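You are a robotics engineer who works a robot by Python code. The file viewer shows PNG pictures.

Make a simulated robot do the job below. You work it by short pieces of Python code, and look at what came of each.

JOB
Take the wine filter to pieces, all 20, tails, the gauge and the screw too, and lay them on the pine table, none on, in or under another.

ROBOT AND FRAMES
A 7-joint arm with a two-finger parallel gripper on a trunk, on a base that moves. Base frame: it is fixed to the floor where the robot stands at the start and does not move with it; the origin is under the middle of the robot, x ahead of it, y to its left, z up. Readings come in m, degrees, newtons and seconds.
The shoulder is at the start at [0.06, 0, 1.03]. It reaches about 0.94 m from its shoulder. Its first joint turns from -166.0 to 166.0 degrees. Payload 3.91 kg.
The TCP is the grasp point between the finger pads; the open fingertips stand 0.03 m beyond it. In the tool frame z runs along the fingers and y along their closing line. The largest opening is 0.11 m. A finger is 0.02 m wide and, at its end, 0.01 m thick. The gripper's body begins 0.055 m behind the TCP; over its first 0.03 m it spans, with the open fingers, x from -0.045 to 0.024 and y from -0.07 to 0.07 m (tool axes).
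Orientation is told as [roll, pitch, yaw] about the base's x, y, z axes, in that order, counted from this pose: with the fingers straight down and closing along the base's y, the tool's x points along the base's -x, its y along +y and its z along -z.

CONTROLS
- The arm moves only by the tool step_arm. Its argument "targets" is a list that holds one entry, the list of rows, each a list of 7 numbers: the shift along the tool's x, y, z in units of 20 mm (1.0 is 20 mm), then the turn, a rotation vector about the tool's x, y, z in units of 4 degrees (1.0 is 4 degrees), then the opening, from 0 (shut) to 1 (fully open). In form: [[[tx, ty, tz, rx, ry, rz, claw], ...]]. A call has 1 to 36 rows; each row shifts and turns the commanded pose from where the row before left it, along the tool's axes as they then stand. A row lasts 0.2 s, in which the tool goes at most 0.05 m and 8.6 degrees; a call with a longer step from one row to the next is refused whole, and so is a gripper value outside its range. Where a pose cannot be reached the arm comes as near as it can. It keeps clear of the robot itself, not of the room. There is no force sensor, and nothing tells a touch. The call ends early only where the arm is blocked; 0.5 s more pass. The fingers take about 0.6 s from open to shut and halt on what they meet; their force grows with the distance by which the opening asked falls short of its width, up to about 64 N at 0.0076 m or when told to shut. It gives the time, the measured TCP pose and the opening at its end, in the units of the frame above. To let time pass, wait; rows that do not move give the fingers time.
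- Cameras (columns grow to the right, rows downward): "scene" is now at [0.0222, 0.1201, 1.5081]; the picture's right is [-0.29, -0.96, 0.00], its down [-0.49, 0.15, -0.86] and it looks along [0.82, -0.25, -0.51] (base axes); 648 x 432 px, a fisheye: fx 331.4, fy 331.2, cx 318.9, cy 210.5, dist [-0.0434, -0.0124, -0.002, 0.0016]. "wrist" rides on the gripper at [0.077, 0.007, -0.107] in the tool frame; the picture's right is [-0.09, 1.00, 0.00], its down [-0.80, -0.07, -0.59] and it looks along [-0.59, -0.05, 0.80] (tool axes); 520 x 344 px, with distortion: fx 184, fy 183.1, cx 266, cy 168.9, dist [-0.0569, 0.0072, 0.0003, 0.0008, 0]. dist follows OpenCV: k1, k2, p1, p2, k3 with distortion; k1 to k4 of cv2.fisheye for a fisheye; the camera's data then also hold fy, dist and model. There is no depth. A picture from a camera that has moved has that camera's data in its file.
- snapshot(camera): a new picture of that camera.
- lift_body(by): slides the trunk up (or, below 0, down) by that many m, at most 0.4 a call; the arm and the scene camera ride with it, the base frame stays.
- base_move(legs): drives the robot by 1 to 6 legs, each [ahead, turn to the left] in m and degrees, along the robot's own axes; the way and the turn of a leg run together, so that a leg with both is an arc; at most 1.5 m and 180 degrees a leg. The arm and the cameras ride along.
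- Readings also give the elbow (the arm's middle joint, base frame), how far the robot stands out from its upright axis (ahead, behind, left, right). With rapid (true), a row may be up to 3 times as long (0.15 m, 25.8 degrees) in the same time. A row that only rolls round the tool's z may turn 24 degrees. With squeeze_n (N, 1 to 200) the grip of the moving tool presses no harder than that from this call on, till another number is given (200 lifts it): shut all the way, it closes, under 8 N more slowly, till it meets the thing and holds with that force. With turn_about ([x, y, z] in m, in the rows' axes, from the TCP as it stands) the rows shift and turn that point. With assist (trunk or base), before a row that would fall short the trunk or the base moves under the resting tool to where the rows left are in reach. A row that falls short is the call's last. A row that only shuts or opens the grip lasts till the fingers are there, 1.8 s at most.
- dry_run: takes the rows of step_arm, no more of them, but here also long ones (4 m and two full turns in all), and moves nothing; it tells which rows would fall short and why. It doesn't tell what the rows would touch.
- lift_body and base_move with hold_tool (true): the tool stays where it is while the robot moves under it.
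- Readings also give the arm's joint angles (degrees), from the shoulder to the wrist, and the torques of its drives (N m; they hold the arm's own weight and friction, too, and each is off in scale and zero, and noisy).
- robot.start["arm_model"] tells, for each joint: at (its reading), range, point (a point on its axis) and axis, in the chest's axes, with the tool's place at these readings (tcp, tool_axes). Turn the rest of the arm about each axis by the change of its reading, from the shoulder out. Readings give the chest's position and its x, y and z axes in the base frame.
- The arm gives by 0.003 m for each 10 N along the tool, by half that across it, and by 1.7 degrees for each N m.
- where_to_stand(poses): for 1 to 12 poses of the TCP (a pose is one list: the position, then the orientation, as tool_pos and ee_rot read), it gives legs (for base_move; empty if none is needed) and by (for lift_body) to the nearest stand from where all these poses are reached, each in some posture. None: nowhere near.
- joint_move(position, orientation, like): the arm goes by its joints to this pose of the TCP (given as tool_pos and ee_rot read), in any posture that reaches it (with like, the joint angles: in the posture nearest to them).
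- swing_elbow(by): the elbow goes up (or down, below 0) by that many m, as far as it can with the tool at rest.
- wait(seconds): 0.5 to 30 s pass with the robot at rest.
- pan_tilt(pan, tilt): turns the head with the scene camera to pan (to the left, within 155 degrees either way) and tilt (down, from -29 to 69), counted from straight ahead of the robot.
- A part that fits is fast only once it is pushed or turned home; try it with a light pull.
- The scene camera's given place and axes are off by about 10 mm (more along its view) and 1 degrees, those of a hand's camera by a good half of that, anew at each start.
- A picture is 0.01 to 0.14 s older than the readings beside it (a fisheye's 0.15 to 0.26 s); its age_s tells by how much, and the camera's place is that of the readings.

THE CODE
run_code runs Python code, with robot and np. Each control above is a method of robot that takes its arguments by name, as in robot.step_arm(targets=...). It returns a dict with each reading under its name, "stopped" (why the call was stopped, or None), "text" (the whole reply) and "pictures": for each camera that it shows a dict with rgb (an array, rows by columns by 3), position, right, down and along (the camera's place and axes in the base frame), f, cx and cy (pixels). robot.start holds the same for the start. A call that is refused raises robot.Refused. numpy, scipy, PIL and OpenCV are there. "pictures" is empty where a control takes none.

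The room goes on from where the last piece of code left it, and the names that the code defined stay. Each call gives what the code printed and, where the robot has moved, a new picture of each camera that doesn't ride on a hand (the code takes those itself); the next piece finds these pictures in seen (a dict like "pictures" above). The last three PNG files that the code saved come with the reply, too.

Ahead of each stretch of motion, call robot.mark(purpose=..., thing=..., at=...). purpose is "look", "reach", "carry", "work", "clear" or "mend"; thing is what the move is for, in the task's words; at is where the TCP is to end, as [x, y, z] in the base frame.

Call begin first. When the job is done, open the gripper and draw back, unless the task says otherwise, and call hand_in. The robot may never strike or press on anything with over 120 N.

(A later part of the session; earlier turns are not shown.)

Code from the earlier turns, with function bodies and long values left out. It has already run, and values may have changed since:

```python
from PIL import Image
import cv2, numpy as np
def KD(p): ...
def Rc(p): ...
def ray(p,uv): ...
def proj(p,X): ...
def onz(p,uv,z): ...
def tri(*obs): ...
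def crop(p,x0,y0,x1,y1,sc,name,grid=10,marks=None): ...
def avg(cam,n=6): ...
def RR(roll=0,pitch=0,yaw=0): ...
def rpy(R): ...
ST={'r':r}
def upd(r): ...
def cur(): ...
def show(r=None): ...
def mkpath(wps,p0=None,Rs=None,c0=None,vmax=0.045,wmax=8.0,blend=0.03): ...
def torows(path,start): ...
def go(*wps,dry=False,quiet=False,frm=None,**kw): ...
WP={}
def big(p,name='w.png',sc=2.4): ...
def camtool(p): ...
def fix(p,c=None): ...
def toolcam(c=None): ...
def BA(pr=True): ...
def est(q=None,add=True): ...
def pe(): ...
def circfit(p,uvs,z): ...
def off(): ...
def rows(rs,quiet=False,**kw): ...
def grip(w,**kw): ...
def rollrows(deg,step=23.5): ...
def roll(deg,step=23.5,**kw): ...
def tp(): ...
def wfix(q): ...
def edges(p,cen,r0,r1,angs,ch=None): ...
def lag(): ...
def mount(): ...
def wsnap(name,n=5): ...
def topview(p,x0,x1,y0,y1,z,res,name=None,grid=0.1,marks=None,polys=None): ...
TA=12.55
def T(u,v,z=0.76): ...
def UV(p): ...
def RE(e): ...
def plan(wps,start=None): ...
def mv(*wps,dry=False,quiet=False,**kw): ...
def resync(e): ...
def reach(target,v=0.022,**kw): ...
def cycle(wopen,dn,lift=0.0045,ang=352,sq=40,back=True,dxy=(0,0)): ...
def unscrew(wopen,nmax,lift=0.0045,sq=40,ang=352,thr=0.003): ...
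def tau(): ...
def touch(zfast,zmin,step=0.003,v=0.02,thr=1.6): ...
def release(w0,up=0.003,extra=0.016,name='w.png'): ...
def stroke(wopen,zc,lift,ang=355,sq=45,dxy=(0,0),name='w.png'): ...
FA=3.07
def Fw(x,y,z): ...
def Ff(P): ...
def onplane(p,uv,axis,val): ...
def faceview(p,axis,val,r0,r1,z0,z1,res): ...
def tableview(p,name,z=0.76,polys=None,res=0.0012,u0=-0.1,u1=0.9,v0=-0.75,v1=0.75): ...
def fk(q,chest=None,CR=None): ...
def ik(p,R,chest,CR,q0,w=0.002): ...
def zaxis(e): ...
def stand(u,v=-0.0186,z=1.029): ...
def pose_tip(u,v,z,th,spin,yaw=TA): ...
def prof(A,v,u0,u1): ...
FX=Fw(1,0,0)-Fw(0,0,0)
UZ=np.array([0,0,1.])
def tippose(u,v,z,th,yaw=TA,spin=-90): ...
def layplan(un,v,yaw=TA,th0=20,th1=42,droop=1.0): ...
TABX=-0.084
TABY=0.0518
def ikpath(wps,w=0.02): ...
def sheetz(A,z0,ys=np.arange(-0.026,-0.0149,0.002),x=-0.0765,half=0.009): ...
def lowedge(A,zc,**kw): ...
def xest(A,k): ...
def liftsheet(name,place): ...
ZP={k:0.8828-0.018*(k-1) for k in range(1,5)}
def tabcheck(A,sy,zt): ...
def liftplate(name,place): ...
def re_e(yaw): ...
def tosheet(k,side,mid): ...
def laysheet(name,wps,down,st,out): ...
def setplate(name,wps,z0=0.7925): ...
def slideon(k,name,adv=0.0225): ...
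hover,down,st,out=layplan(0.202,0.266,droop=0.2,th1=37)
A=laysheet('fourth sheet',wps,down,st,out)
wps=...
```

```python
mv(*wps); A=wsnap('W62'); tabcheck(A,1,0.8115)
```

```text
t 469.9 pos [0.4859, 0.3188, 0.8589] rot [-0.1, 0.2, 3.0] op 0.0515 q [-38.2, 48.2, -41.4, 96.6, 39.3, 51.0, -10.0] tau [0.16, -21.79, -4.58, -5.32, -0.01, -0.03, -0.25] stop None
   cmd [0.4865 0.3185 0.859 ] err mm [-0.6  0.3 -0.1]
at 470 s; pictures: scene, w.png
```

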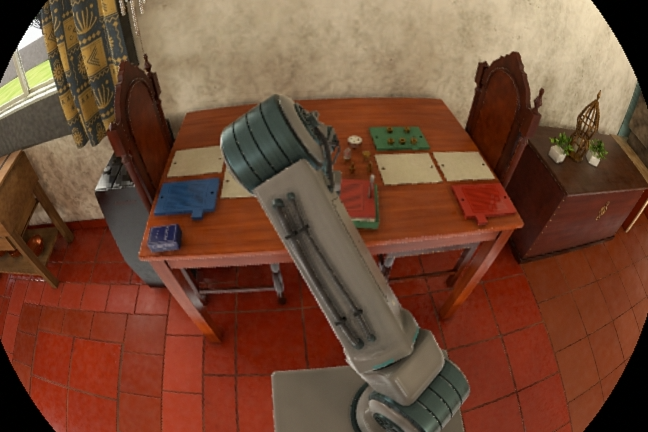

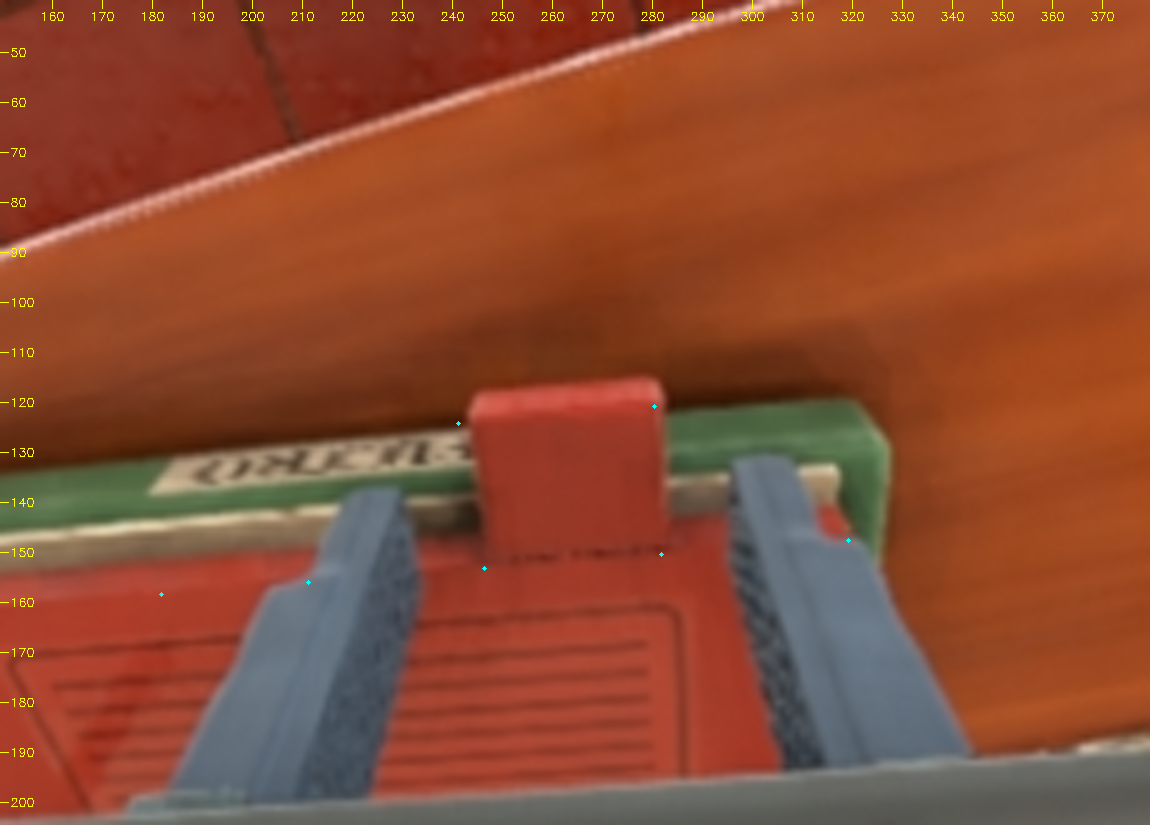

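```python
mv(dict(p=Fw(TABX-0.0005,TABY+0.0016,ZP[4]+0.0003),v=0.012))
pl=T(0.038,-0.258+0.052,0.791)
liftplate('fourth plate',pl)
wps=[dict(p=T(0.042,-0.185,0.95),yaw=11,v=0.04),dict(p=pl+UZ*0.09,yaw=TA,v=0.04),dict(p=pl+UZ*0.03,v=0.03)]
r=mv(*wps,dry=True)
if 'every row' in r['text']: setplate('fourth plate',wps)
```

```text
t 471.0 pos [0.4872, 0.32, 0.8301] rot [-0.1, 0.2, 3.0] op 0.0515 q [-36.8, 50.9, -39.1, 96.5, 41.0, 48.1, -10.9] tau [0.08, -23.24, -4.09, -4.85, 0.15, -0.19, -0.33] stop None
   cmd [0.487  0.3191 0.8291] err mm [0.2 0.9 1. ]
opening 0.0344 [-0.0842  0.0547  0.8301]
t 473.2 pos [0.4865, 0.3184, 0.8574] rot [-0.1, 0.2, 3.0] op 0.0344 q [-37.7, 48.2, -40.7, 96.2, 38.7, 50.8, -9.3] tau [0.11, -22.65, -4.54, -6.08, -0.07, -0.24, -0.27] stop None
   cmd [0.487  0.3191 0.8571] err mm [-0.5 -0.7  0.3]
t 475.9 pos [0.4867, 0.321, 0.9542] rot [-0.2, 0.3, 3.1] op 0.0343 q [-41.6, 40.9, -47.2, 92.8, 33.1, 61.5, -5.3] tau [0.44, -21.87, -4.5, -7.04, -0.07, -0.24, -0.34] stop None
   cmd [0.487  0.3191 0.954 ] err mm [-0.3  1.9  0.2]
11 every row is in reach
t 478.5 pos [0.524, 0.0379, 0.8219] rot [-0.3, 0.2, 12.4] op 0.0343 q [-5.3, 50.9, -37.3, 96.5, 39.7, 46.6, -49.8] tau [-0.1, -24.41, -4.39, -5.36, 0.18, -0.44, -0.32] stop None
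   cmd [0.5244 0.0372 0.821 ] err mm [-0.4  0.7  0.9]
z 0.7935 lag -1.0 [ -0.21 -24.98  -4.71  -4.95   0.08  -0.38  -0.26]
z 0.7908 lag -0.8 [ -0.27 -24.85  -4.52  -4.97   0.11  -0.4   -0.27]
z 0.7903 lag -2.8 [  0.14 -21.7   -3.78  -4.37   0.02  -0.29  -0.23]
0.0017999999999999128 [ 0.0375 -0.2053]
at 482 s; pictures: scene, w.png, w0.png
```

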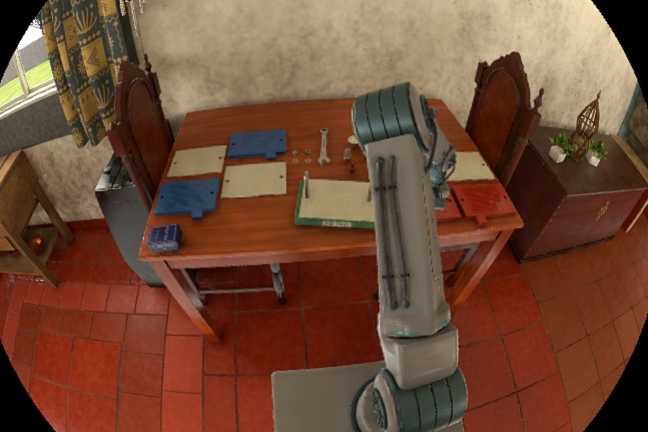

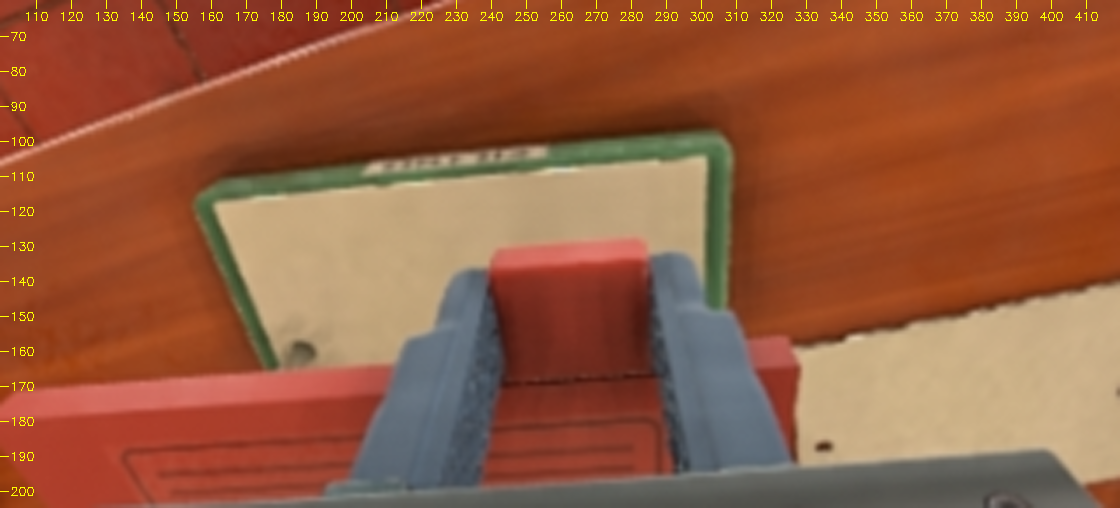

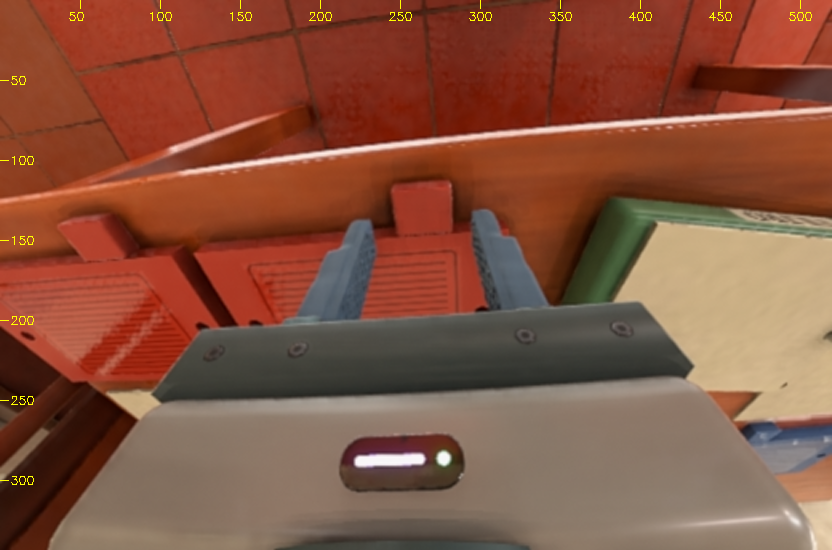

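```python
a=fix(WP['W61']); b=fix(WP['W60']); c=fix(WP['W62']); d=fix(WP['W44'])
crop(b,255,75,365,125,10,'a.png'); 
ims=[topview(fix(WP['W50']),*(lambda c:(c[0]-.015,c[0]+.01499,c[1]-.015,c[1]+.01499))(T(0.4144,0.4008)),0.764,0.0001,grid=0.005)[:300,:300],
     topview(fix(WP['W55']),*(lambda c:(c[0]-.015,c[0]+.01499,c[1]-.015,c[1]+.01499))(T(0.4144,0.4008)),0.764,0.0001,grid=0.005)[:300,:300]]
Image.fromarray(np.hstack(ims)).save('b.png')
s_=fix(WP['set']); crop(s_,345,110,520,200,7,'c.png')
```

```text
at 482 s; pictures: a.png, b.png, c.png
```

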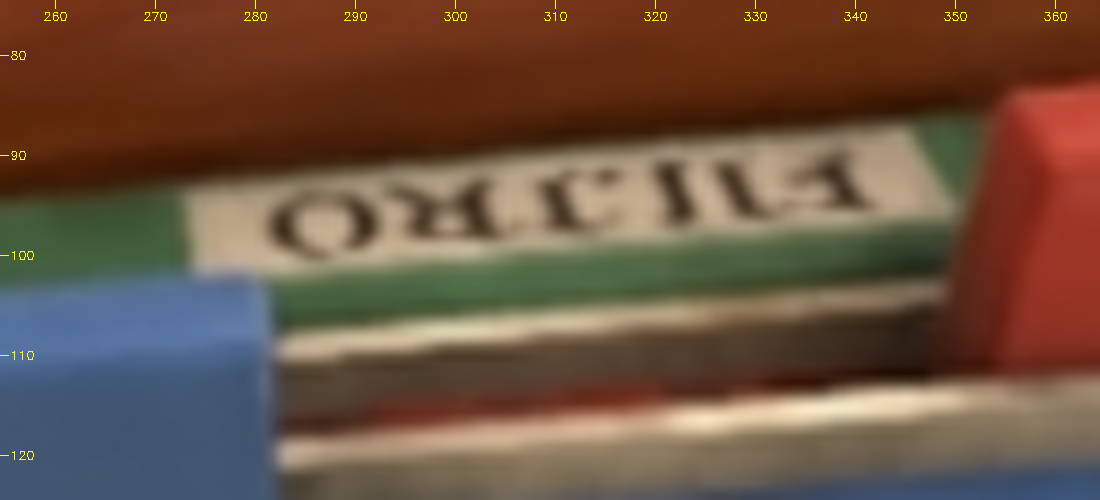

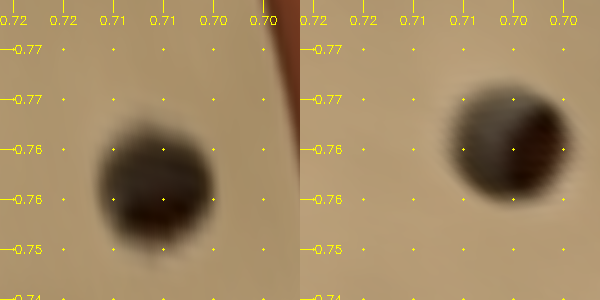

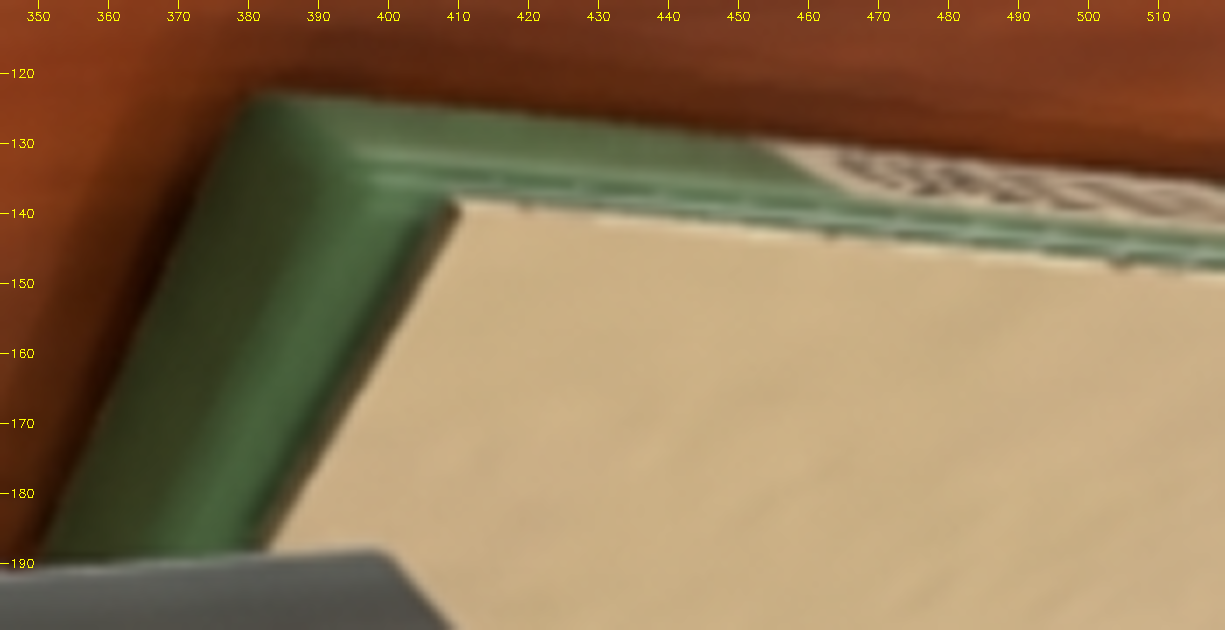

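```python
# label top edge at z=0.7885 (seen level in W61), sheet top edge z=0.798
print('label top',Ff(onz(b,[(274,102.3),(310,99.2),(349.5,95.8)],0.7885)))
print('sheet top edge',Ff(onz(b,[(285,110.3),(310,108),(340,105.3)],0.798)))
print('label top',Ff(onz(s_,[(468,138.2),(510,142)],0.7885)),'sheet',Ff(onz(s_,[(410.5,139.7),(470,144.5),(510,148)],0.798)))
print('side',Ff(onz(s_,[(383,188.5),(395,165)],0.798)))
for k in ('W31','W37'):
    Image.fromarray(faceview(fix(WP[k]),1,0.104*(1 if k=='W31' else -1),-0.10,-0.05,0.76,0.83,0.0001)).save(k+'.png')
```

```text
label top [[-0.0795 -0.041   0.7885]
 [-0.0793 -0.0036  0.7885]
 [-0.0795  0.0371  0.7885]]
sheet top edge [[-0.075  -0.0305  0.798 ]
 [-0.0751 -0.005   0.798 ]
 [-0.0754  0.0254  0.798 ]]
label top [[-0.0792 -0.042   0.7885]
 [-0.0795  0.005   0.7885]] sheet [[-0.0767 -0.1063  0.798 ]
 [-0.0772 -0.0479  0.798 ]
 [-0.0774 -0.005   0.798 ]]
side [[-0.0216 -0.1059  0.798 ]
 [-0.0505 -0.1075  0.798 ]]
at 482 s; pictures: W31.png, W37.png
```

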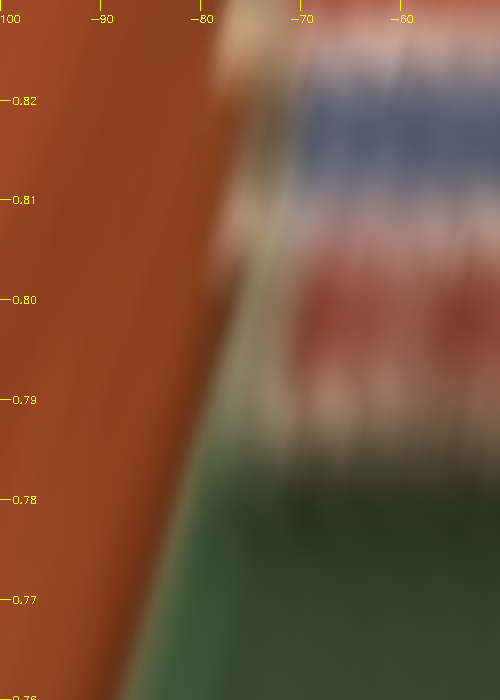

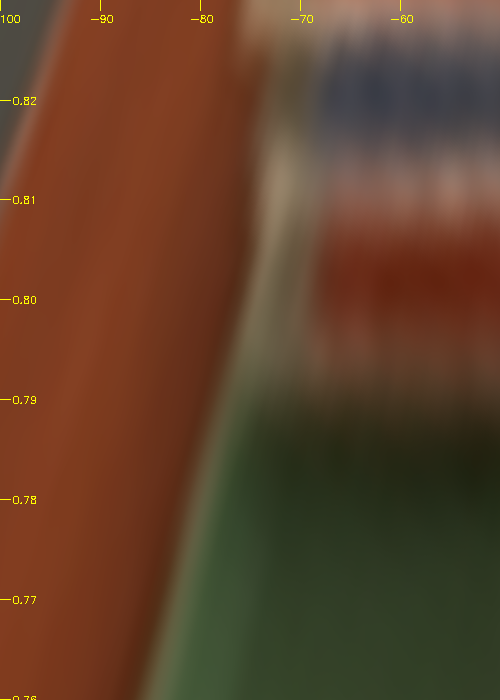

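```python
YC=-0.035
def cpose(x,z,th,w,**k):
    """pose that puts the upper pad's tip edge at (x,YC,z) in the filter frame"""
    a=np.radians(th)
    return dict(p=Fw(x-0.03*np.cos(a)-w/2*np.sin(a),YC,z+0.03*np.sin(a)-w/2*np.cos(a)),e=[FA,-90+th,-90],c=w,**k)
re_e(5)
wps=[dict(p=Fw(-0.105,-0.16,0.86),e=[8,-50,-65],c=0.03),cpose(-0.097,0.825,17,0.02),cpose(-0.092,0.7955,17,0.02,v=0.012)]
test=[cpose(-0.072,0.7947,17,0.02),cpose(-0.070,0.831,17,0.02),cpose(-0.070,0.831,-9,0.023)]
r=mv(*wps,*test,dry=True); ikpath(wps+test)
```

```text
23 every row is in reach
[ -2.  43. -30. 107.  44.  32. -68.] 0.01 [-0.19 -0.02] 1.288
[ 26.  34.   8. 120.  35.   3. -85.] 0.03 [-0.25 -0.12] 1.326
[ 43.  35.  28. 131.   9. -22. -82.] 0.01 [-0.28 -0.17] 1.322
[ 36.  40.  26. 140.   2. -52. -91.] 0.01 [-0.24 -0.16] 1.3
[  14.   56.   23.  140.   14.  -90. -106.] 0.01 [-0.14 -0.08] 1.215
[  13.   61.   21.  137.   12.  -92. -105.] 0.0 [-0.13 -0.08] 1.184
[  13.   59.   21.  135.   10.  -94. -106.] 0.0 [-0.13 -0.08] 1.197
[ -13.   69.   -5.  127.   24. -112.  -79.] 0.03 [-0.11  0.07] 1.129
at 482 s; pictures: scene
```

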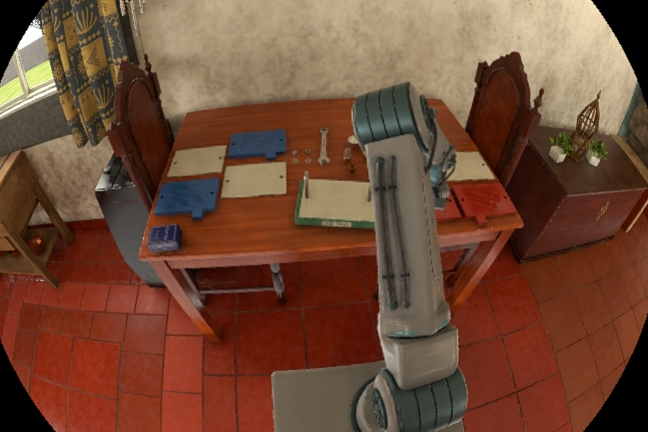

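```python
re_e(-25)
wps=[dict(p=Fw(-0.105,-0.15,0.86),e=[-22,-48,-75],c=0.03),cpose(-0.097,0.825,17,0.02),cpose(-0.092,0.7955,17,0.02,v=0.012)]
r=mv(*wps,*test,dry=True); ikpath(wps+test)
```

```text
23 every row is in reach
[ -9.  43. -34. 108.  41.  28. -61.] 0.01 [-0.19  0.01] 1.287
[ -7.  35. -21. 123.  32.  -3. -66.] 0.01 [-0.23  0.  ] 1.323
[-17.  35. -22. 134.  30. -30. -69.] 0.01 [-0.23  0.04] 1.322
[-22.  43. -20. 139.  22. -55. -68.] 0.01 [-0.2   0.08] 1.284
[-29.  55. -19. 140.  20. -79. -70.] 0.0 [-0.18  0.13] 1.221
[-28.  60. -18. 137.  21. -81. -69.] 0.0 [-0.16  0.14] 1.189
[-28.  58. -20. 135.  22. -83. -70.] 0.0 [-0.16  0.13] 1.199
[ -27.   72.  -18.  127.   34. -105.  -66.] 0.0 [-0.13  0.14] 1.113
at 482 s; pictures: scene
```

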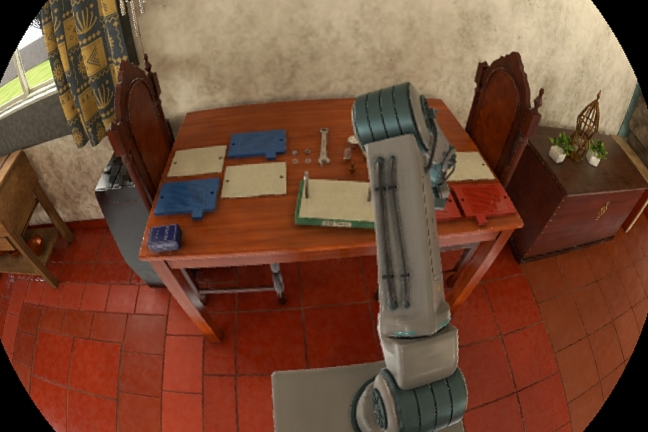

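```python
robot.mark(purpose='reach',thing='last sheet',at=list(test[0]['p']))
mv(*wps); print(ST['r']['elbow'])
def cp():
    p,R=cur(); w=ST['r']['opening']; return Ff(p+R@np.array([0,-w/2,0.03])),Ff(p+R@np.array([0,w/2,0.03]))
print(cp())
A=wsnap('W63',10); crop(A,215,60,325,205,7,'w.png')
Image.fromarray(faceview(A,0,-0.0757,-0.13,0.02,0.76,0.83,0.00012)).save('a.png')
```

```text
t 485.6 pos [0.4529, 0.2292, 0.7952] rot [-73.1, 0.2, 93.0] op 0.0205 q [-20.0, 58.0, -10.5, 136.9, 20.1, -83.1, -76.1] tau [0.16, -20.33, -1.38, 0.51, 0.28, -1.17, -0.29] stop None
   cmd [0.4526 0.2287 0.7947] err mm [0.3 0.5 0.5]
[0.2798, 0.2887, 1.1988]
(array([-0.0916, -0.0346,  0.7963]), array([-0.0976, -0.0346,  0.7767]))
at 486 s; pictures: scene, w.png, a.png
```

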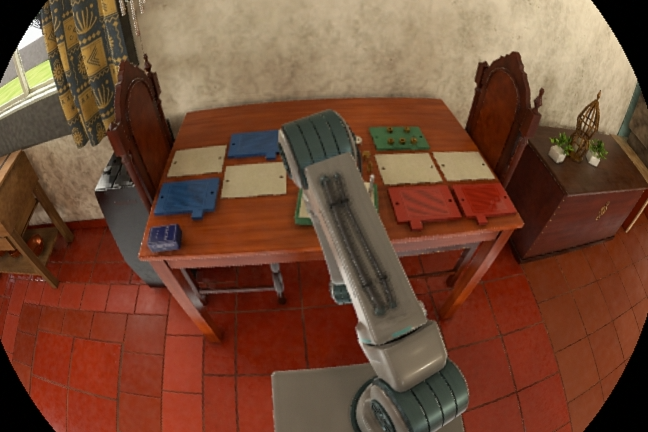

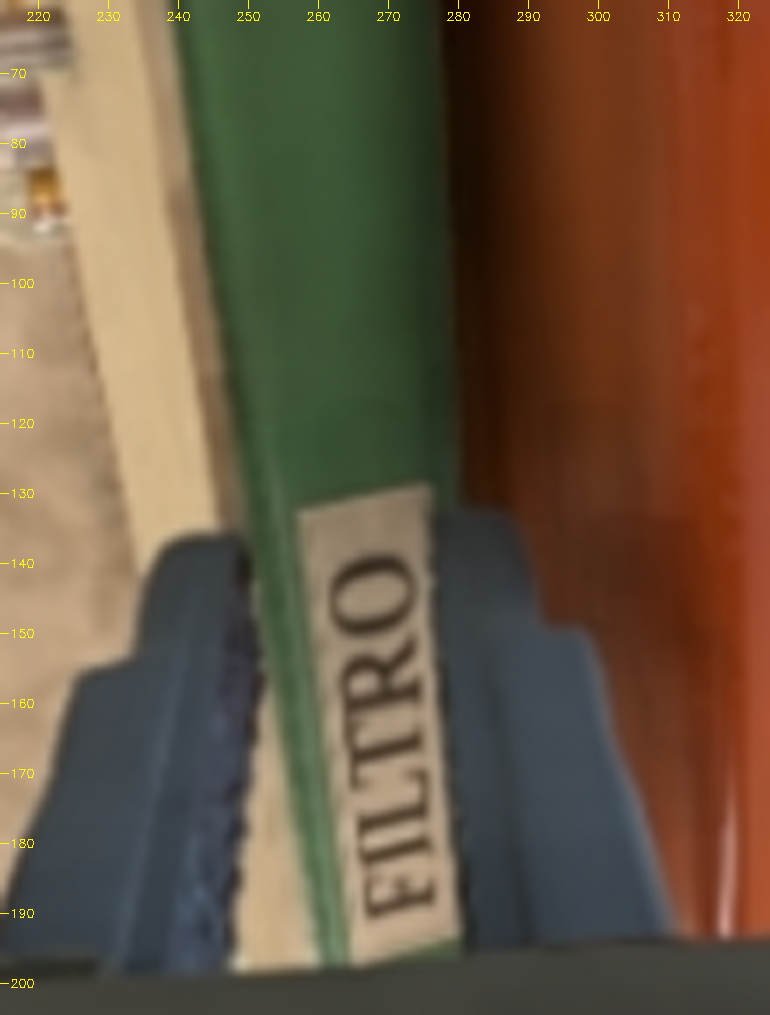

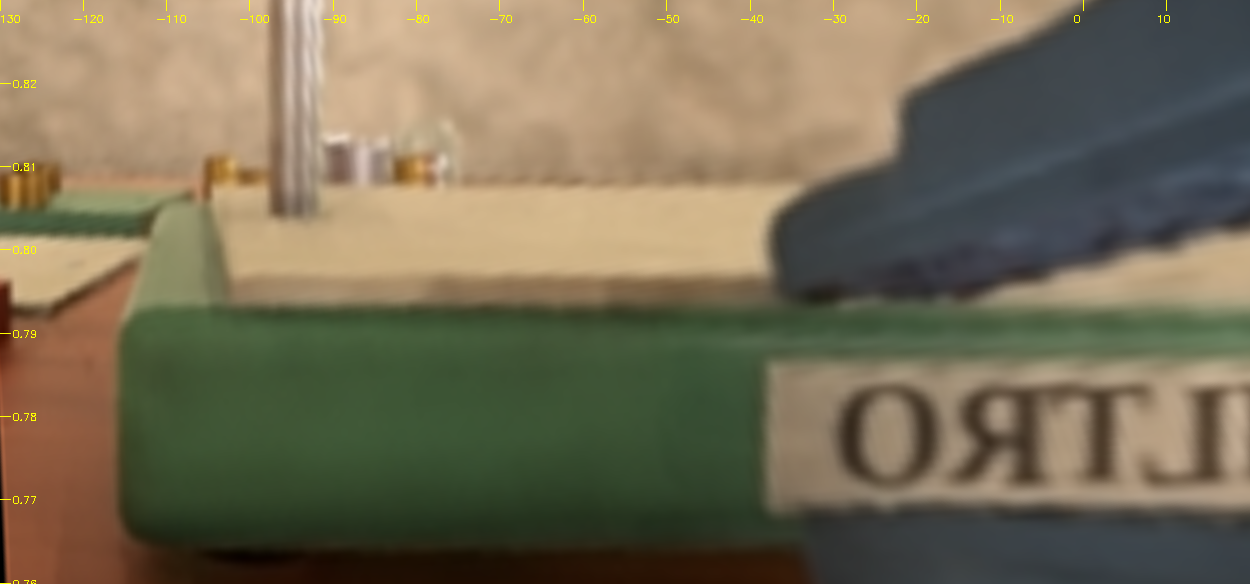

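```python
mv(dict(d=FX*0.0075-UZ*0.0021,n=2),dict(d=FX*0.0065,v=0.004))
A=wsnap('W64',10); print(cp(),lowedge(A,0.7951,ys=np.arange(-0.066,-0.052,0.002),x=-0.0757))
Image.fromarray(faceview(A,0,-0.0757,-0.11,0.0,0.77,0.82,0.0001)).save('a.png')
```

```text
t 486.7 pos [0.4661, 0.2298, 0.7932] rot [-73.1, 0.2, 92.9] op 0.0205 q [-19.5, 58.2, -11.1, 134.6, 19.3, -81.1, -76.5] tau [0.17, -20.15, -1.44, 0.1, 0.25, -1.13, -0.31] stop None
   cmd [0.4666 0.2295 0.7926] err mm [-0.5  0.3  0.6]
(array([-0.0784, -0.0347,  0.7943]), array([-0.0844, -0.0348,  0.7747])) 0.7936999999999996
at 487 s; pictures: scene, a.png
```

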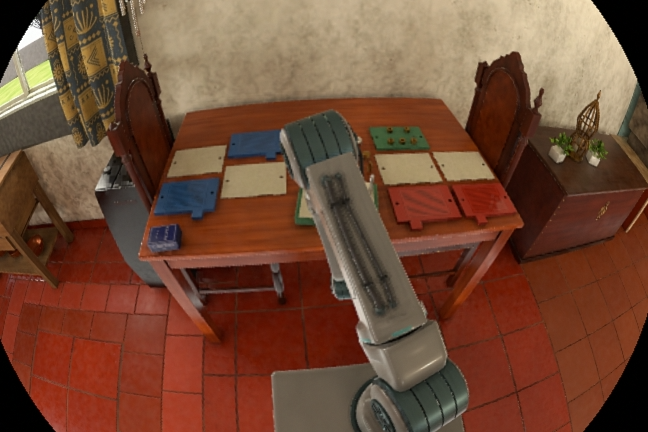

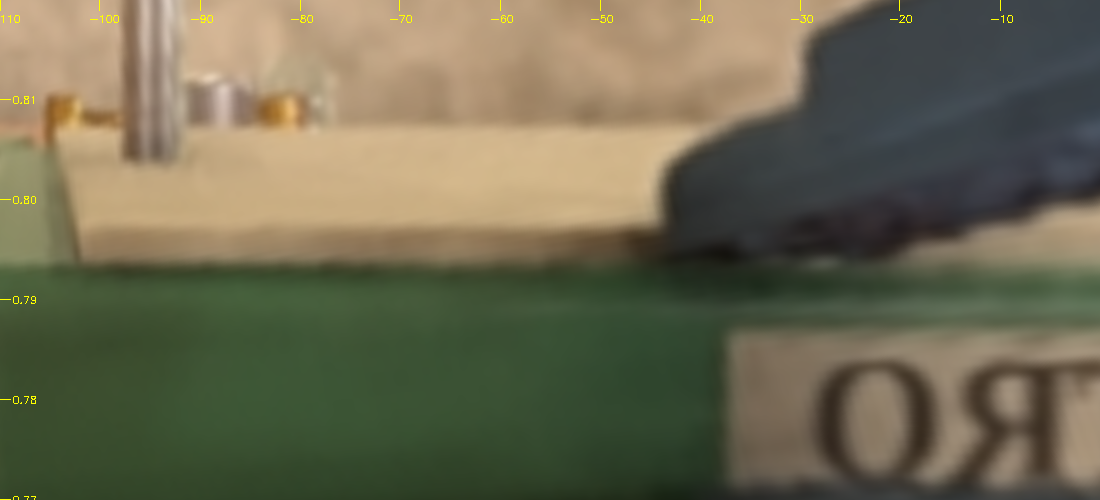

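```python
robot.mark(purpose='work',thing='last sheet',at=list(test[1]['p']))
t0=tau()
mv(dict(d=FX*0.0038+UZ*0.0004,n=2)); print(cp(),tau()-t0)
for i in range(3):
    mv(dict(d=FX*0.0014),quiet=True); print(cp(),tau()-t0)
    if (tau()-t0)[3]<-1.8: break
A=wsnap('W65',10)
Image.fromarray(faceview(A,0,-0.0757,-0.11,0.0,0.77,0.82,0.0001)).save('a.png')
```

```text
t 487.4 pos [0.4689, 0.2296, 0.7938] rot [-72.8, 0.1, 92.9] op 0.0199 q [-19.5, 58.0, -11.2, 134.5, 19.2, -80.5, -76.6] tau [0.62, -22.07, -2.35, -2.7, 0.26, -1.58, -0.33] stop None
   cmd [0.4704 0.2297 0.793 ] err mm [-1.5 -0.1  0.8]
(array([-0.0757, -0.0351,  0.7944]), array([-0.0816, -0.0351,  0.7754])) [ 0.45 -1.92 -0.91 -2.8   0.01 -0.45 -0.02]
(array([-0.0754, -0.0351,  0.7942]), array([-0.0813, -0.0351,  0.7752])) [ 0.65 -1.69 -0.98 -3.76 -0.02 -0.41 -0.02]
at 488 s; pictures: scene, a.png
```

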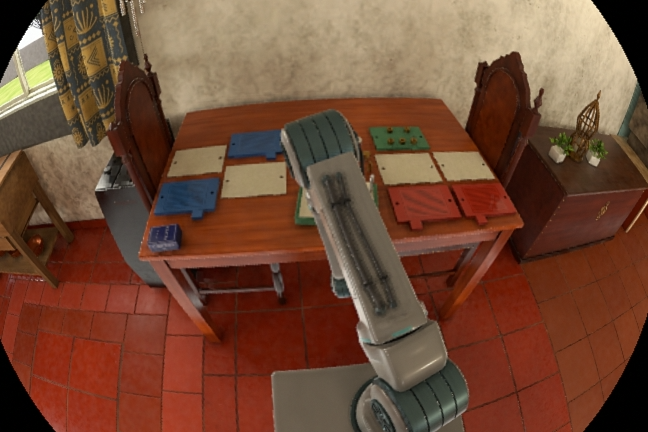

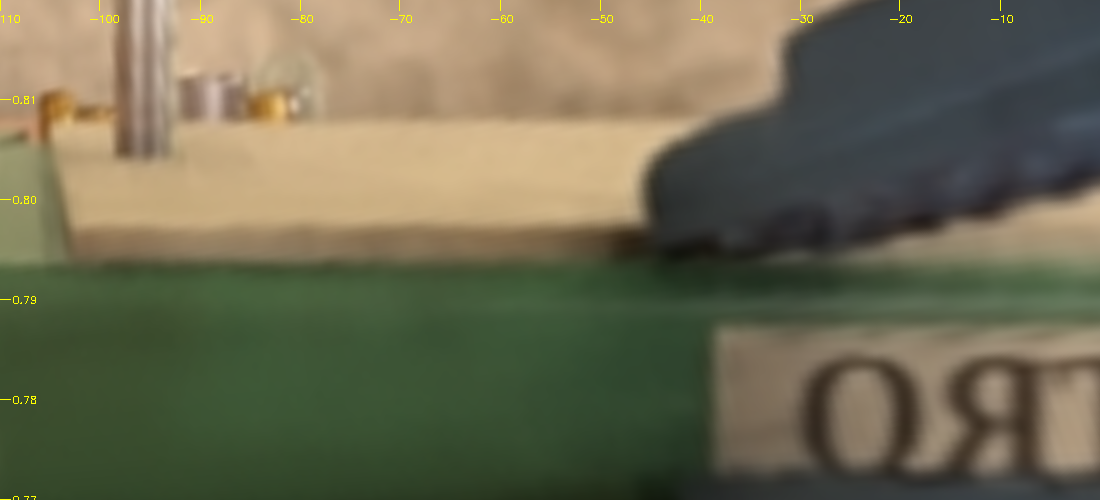

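```python
def look5(name,z0=0.77,z1=0.85,fn='a.png'):
    A=wsnap(name,6); print(cp(),tau()-t0,ST['r']['opening'])
    Image.fromarray(faceview(A,0,-0.0745,-0.12,0.01,z0,z1,0.00011)).save(fn); return A
mv(dict(d=UZ*0.006,v=0.002),quiet=True)
A=look5('W66',0.77,0.825)
```

```text
(array([-0.0755, -0.0346,  0.7988]), array([-0.0814, -0.0346,  0.7797])) [ 0.53 -2.97 -1.37 -3.86  0.23 -0.88  0.02] 0.02
at 489 s; pictures: scene, a.png
```

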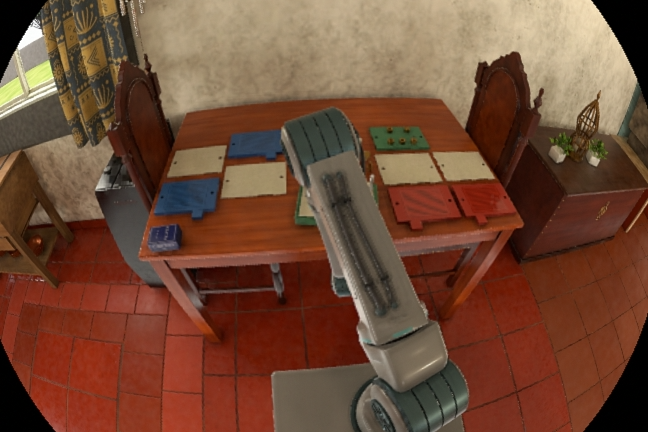

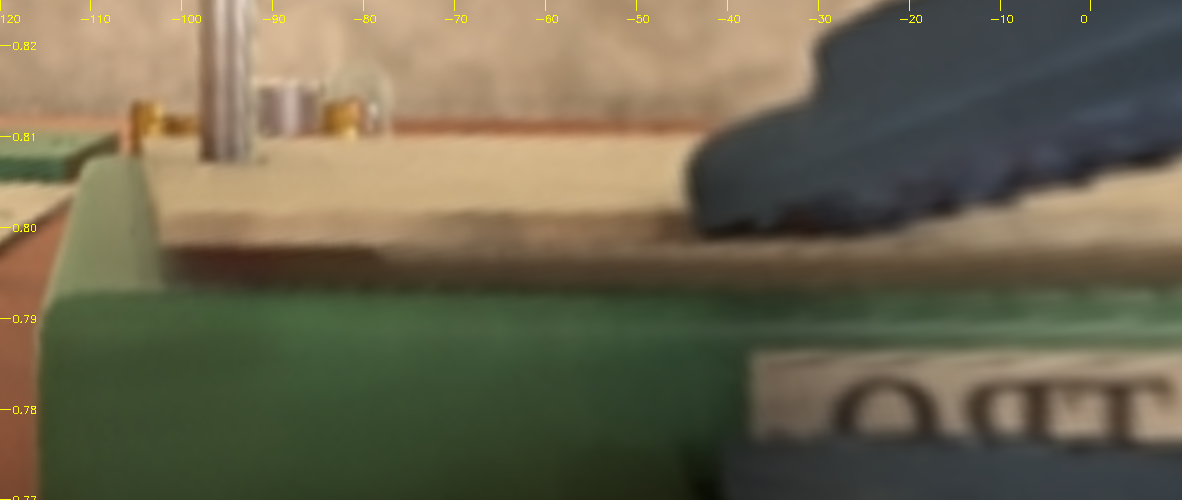

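```python
mv(dict(d=UZ*0.008+FX*0.0002,v=0.004),dict(d=UZ*0.008+FX*0.0004,v=0.004),quiet=True)
A=look5('W67',0.77,0.84,'b.png')
if (tau()-t0)[3]<-2.0:
    mv(dict(d=UZ*0.0075+FX*0.0006,v=0.004),dict(d=UZ*0.0075+FX*0.0008,v=0.004),quiet=True)
    A=look5('W68',0.78,0.85)
```

```text
(array([-0.0744, -0.0351,  0.8143]), array([-0.0804, -0.0352,  0.7951])) [ 0.14 -2.05 -0.87 -3.87  0.04 -0.74  0.  ] 0.0201
(array([-0.0747, -0.0336,  0.8299]), array([-0.0807, -0.0337,  0.8107])) [ 0.09 -1.25 -0.64 -4.32  0.1  -0.59 -0.03] 0.0201
at 491 s; pictures: scene, b.png, a.png
```

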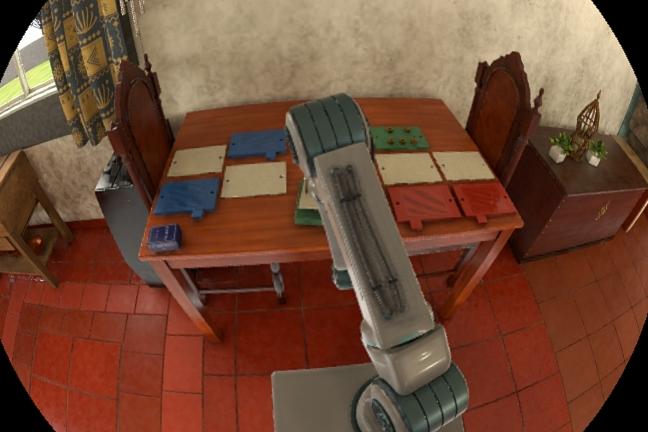

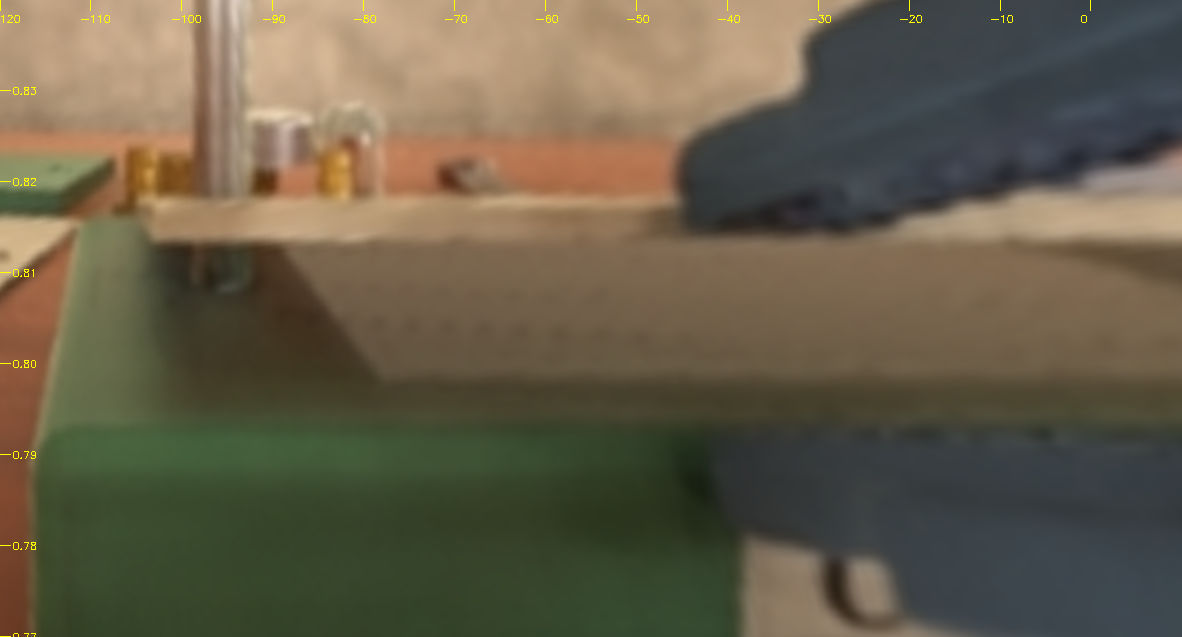

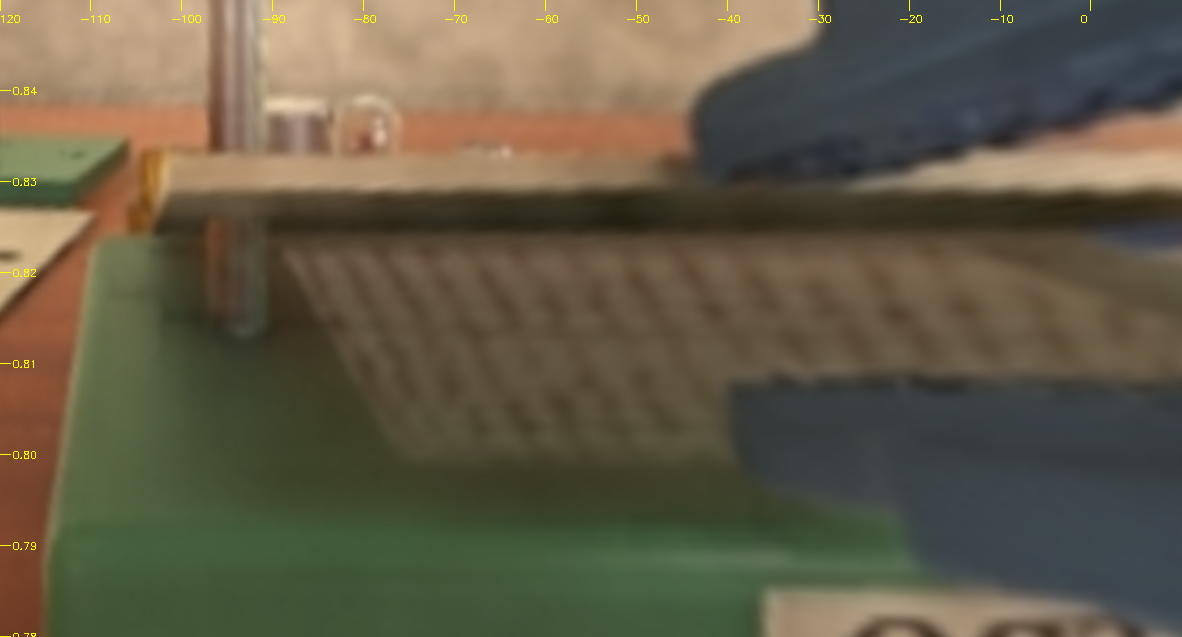

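```python
p,R=ST['cmd']; C=Ff(p+R@np.array([0,-0.01,0.03])); print(C)
seq=[cpose(C[0]-0.0003*i/5,C[2],17-3*i,0.02,w=4) if False else cpose(C[0]-0.0003*i/5,C[2],17-3*i,0.02) for i in range(1,6)]
seq2=[cpose(C[0]-0.0003,C[2],th,0.0235) for th in (-1,-3.7,-6.4,-9)]
r=mv(*seq,*seq2,dry=True)
mv(*seq)
A=look5('W69',0.78,0.85)
```

```text
[-0.0708 -0.035   0.8308]
9 every row is in reach
t 492.9 pos [0.4733, 0.2304, 0.8238] rot [-87.9, 0.2, 92.9] op 0.0201 q [-20.4, 62.2, -11.4, 133.0, 24.4, -97.2, -75.0] tau [0.06, -22.04, -2.22, -1.92, 0.11, -1.18, -0.36] stop None
   cmd [0.4748 0.2299 0.8219] err mm [-1.5  0.5  1.9]
(array([-0.0725, -0.0345,  0.8327]), array([-0.0733, -0.0346,  0.8127])) [-0.11 -1.89 -0.78 -2.02 -0.14 -0.05 -0.05] 0.0201
at 493 s; pictures: scene, a.png
```

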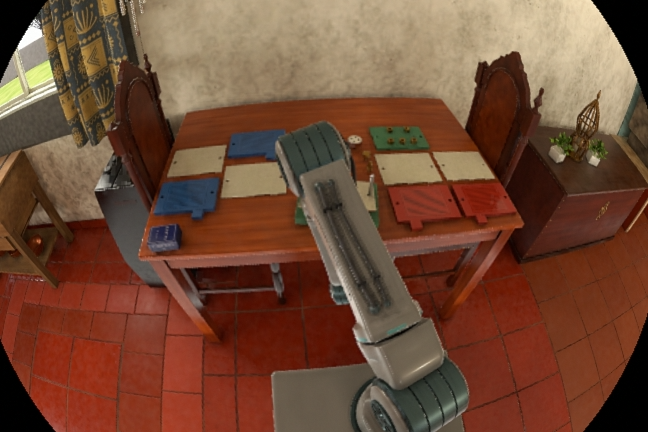

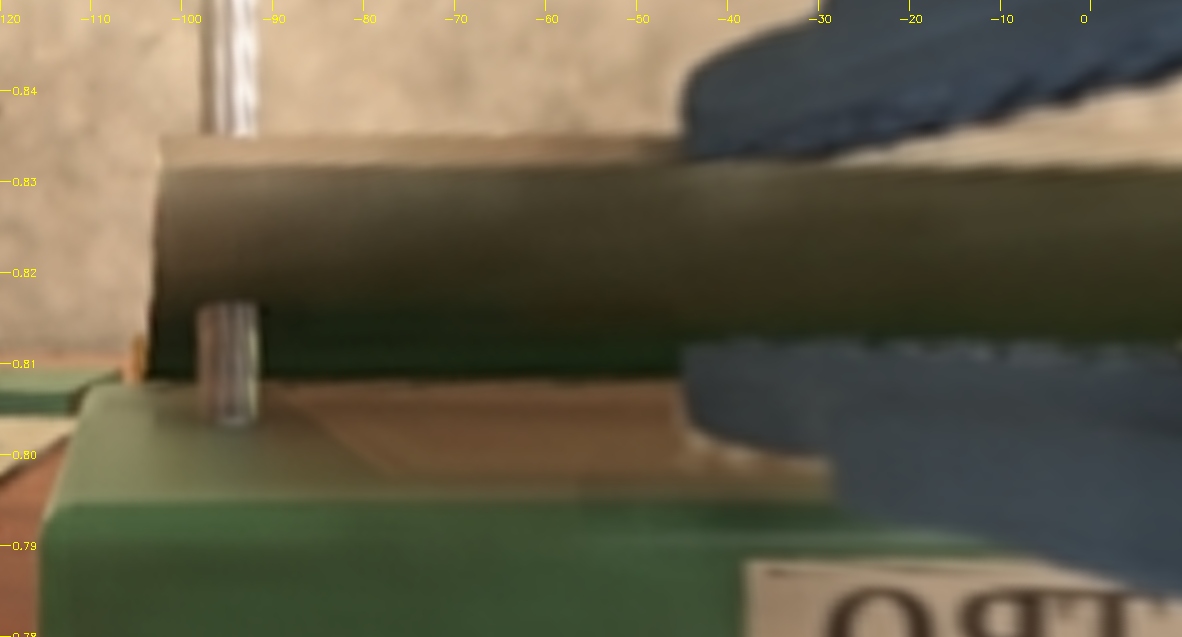

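```python
seq2=[cpose(C[0]+0.0002,C[2],th,0.0235) for th in (-1,-3.7,-6.4,-9)]
mv(*seq2)
A=look5('W70',0.78,0.85)
```

```text
t 494.0 pos [0.4744, 0.2311, 0.8154] rot [-99.0, 0.1, 93.2] op 0.0234 q [-21.0, 70.3, -11.9, 127.3, 29.3, -109.0, -71.7] tau [0.6, -22.18, -2.44, -1.87, 0.15, -0.76, -0.31] stop None
   cmd [0.4778 0.2301 0.8145] err mm [-3.4  1.   0.9]
(array([-0.074 , -0.0337,  0.8316]), array([-0.0703, -0.0337,  0.8085])) [ 0.43 -2.03 -1.   -1.97 -0.1   0.37  0.  ] 0.0234
at 494 s; pictures: scene, a.png
```

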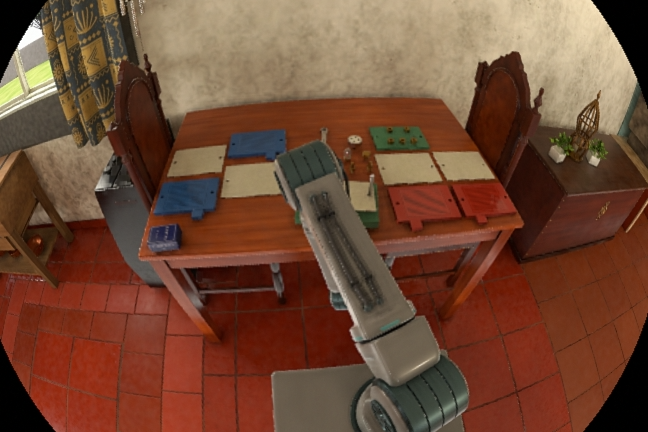

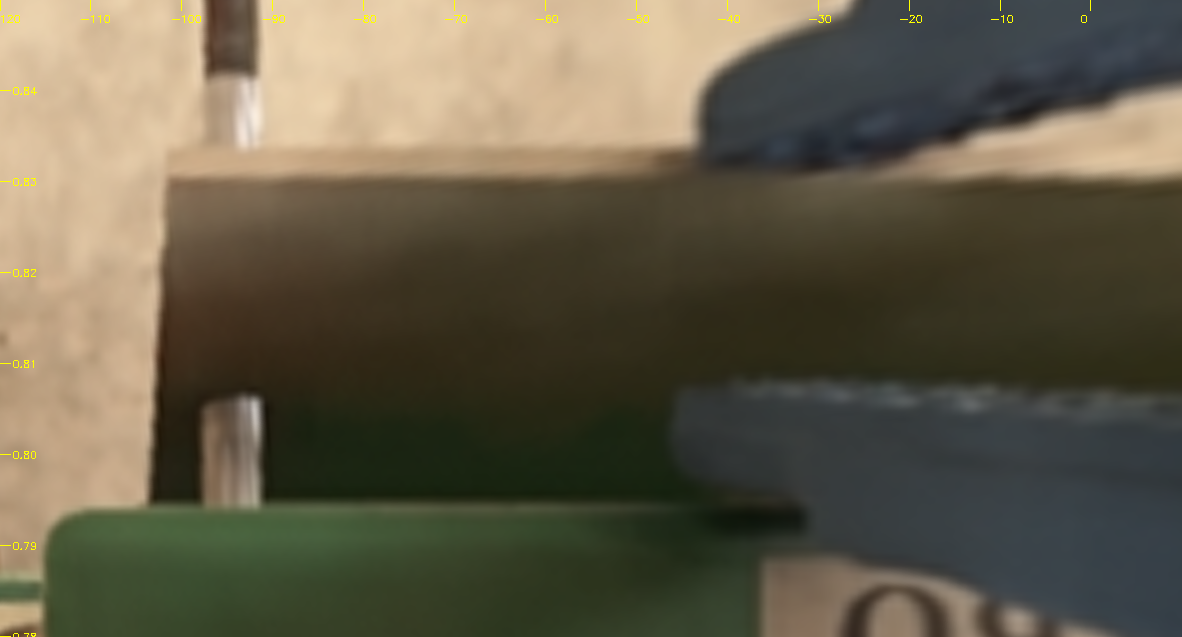

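```python
print(ST, cp(), tau()-t0)
```

```text
{'r': {'stopped': None, 'text': "clock: 494.0\ntool_pos: [0.4744, 0.2311, 0.8154]\nee_rot: [-99.0, 0.1, 93.2]\nopening: 0.0234\njoint angles: [-21.0, 70.3, -11.9, 127.3, 29.3, -109.0, -71.7]\njoint torques: [0.6, -22.18, -2.44, -1.87, 0.15, -0.76, -0.31]\nelbow: [0.2986, 0.3123, 1.1202]\njoints allow a turn about the tool's z of: [260.0, -150.0]\ntrunk travel left (down, up): [-0.475, 0.135]\nrobot x, y, heading: [-0.0706, 0.0945, 13.0]\nstands out: [0.597, 0.258, 0.258, 0.258]\nchest position: [-0.0739, 0.0981, 1.0283]\nchest axes: [[0.9753, 0.2209, 0.0006], [-0.2209, 0.9753, -0.0004], [-0.0007, 0.0002, 1.0]]\nhead pan, tilt: [-6.1, 47.0]", 'clock': 494.0, 'tool_pos': [0.4744, 0.2311, 0.8154], 'ee_rot': [-99.0, 0.1, 93.2], 'opening': 0.0234, 'joint angles': [-21.0, 70.3, -11.9, 127.3, 29.3, -109.0, -71.7], 'joint torques': [0.6, -22.18, -2.44, -1.87, 0.15, -0.76, -0.31], 'elbow': [0.2986, 0.3123, 1.1202], "joints allow a turn about the tool's z of": [260.0, -150.0], 'trunk travel left (down, up)': [-0.475, 0.135], 'robot x, y, heading': [-0.0706, 0.0945, 13.0], 'stands out': [0.597, 0.258, 0.258, 0.258], 'chest position': [-0.0739, 0.0981, 1.0283], 'chest axes': [[0.9753, 0.2209, 0.0006], [-0.2209, 0.9753, -0.0004], [-0.0007, 0.0002, 1.0]], 'head pan, tilt': [-6.1, 47.0], 'pictures': {}}, 'claw': 0.21363636363636362, 'cmd': (array([0.4778, 0.2301, 0.8145]), array([[ 0.0536,  0.1562,  0.9863],
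       [-0.9986,  0.0084,  0.0529],
       [ 0.    , -0.9877,  0.1564]])), 'e': array([  3.07, -99.  , -90.  ])} (array([-0.074 , -0.0337,  0.8316]), array([-0.0703, -0.0337,  0.8085])) [ 0.43 -2.03 -1.   -1.97 -0.1   0.37  0.  ]
at 494 s; pictures: none, as the robot has not moved
```

```python
A=look5('m0',0.785,0.86); big(A)
S=avg('scene'); Image.fromarray(S['rgb']).resize((1296,864),Image.LANCZOS).save('s.png')
```

```text
(array([-0.074 , -0.0337,  0.8316]), array([-0.0703, -0.0337,  0.8085])) [ 0.43 -2.03 -1.   -1.97 -0.1   0.37  0.  ] 0.0234
at 494 s; pictures: a.png, w.png, s.png
```

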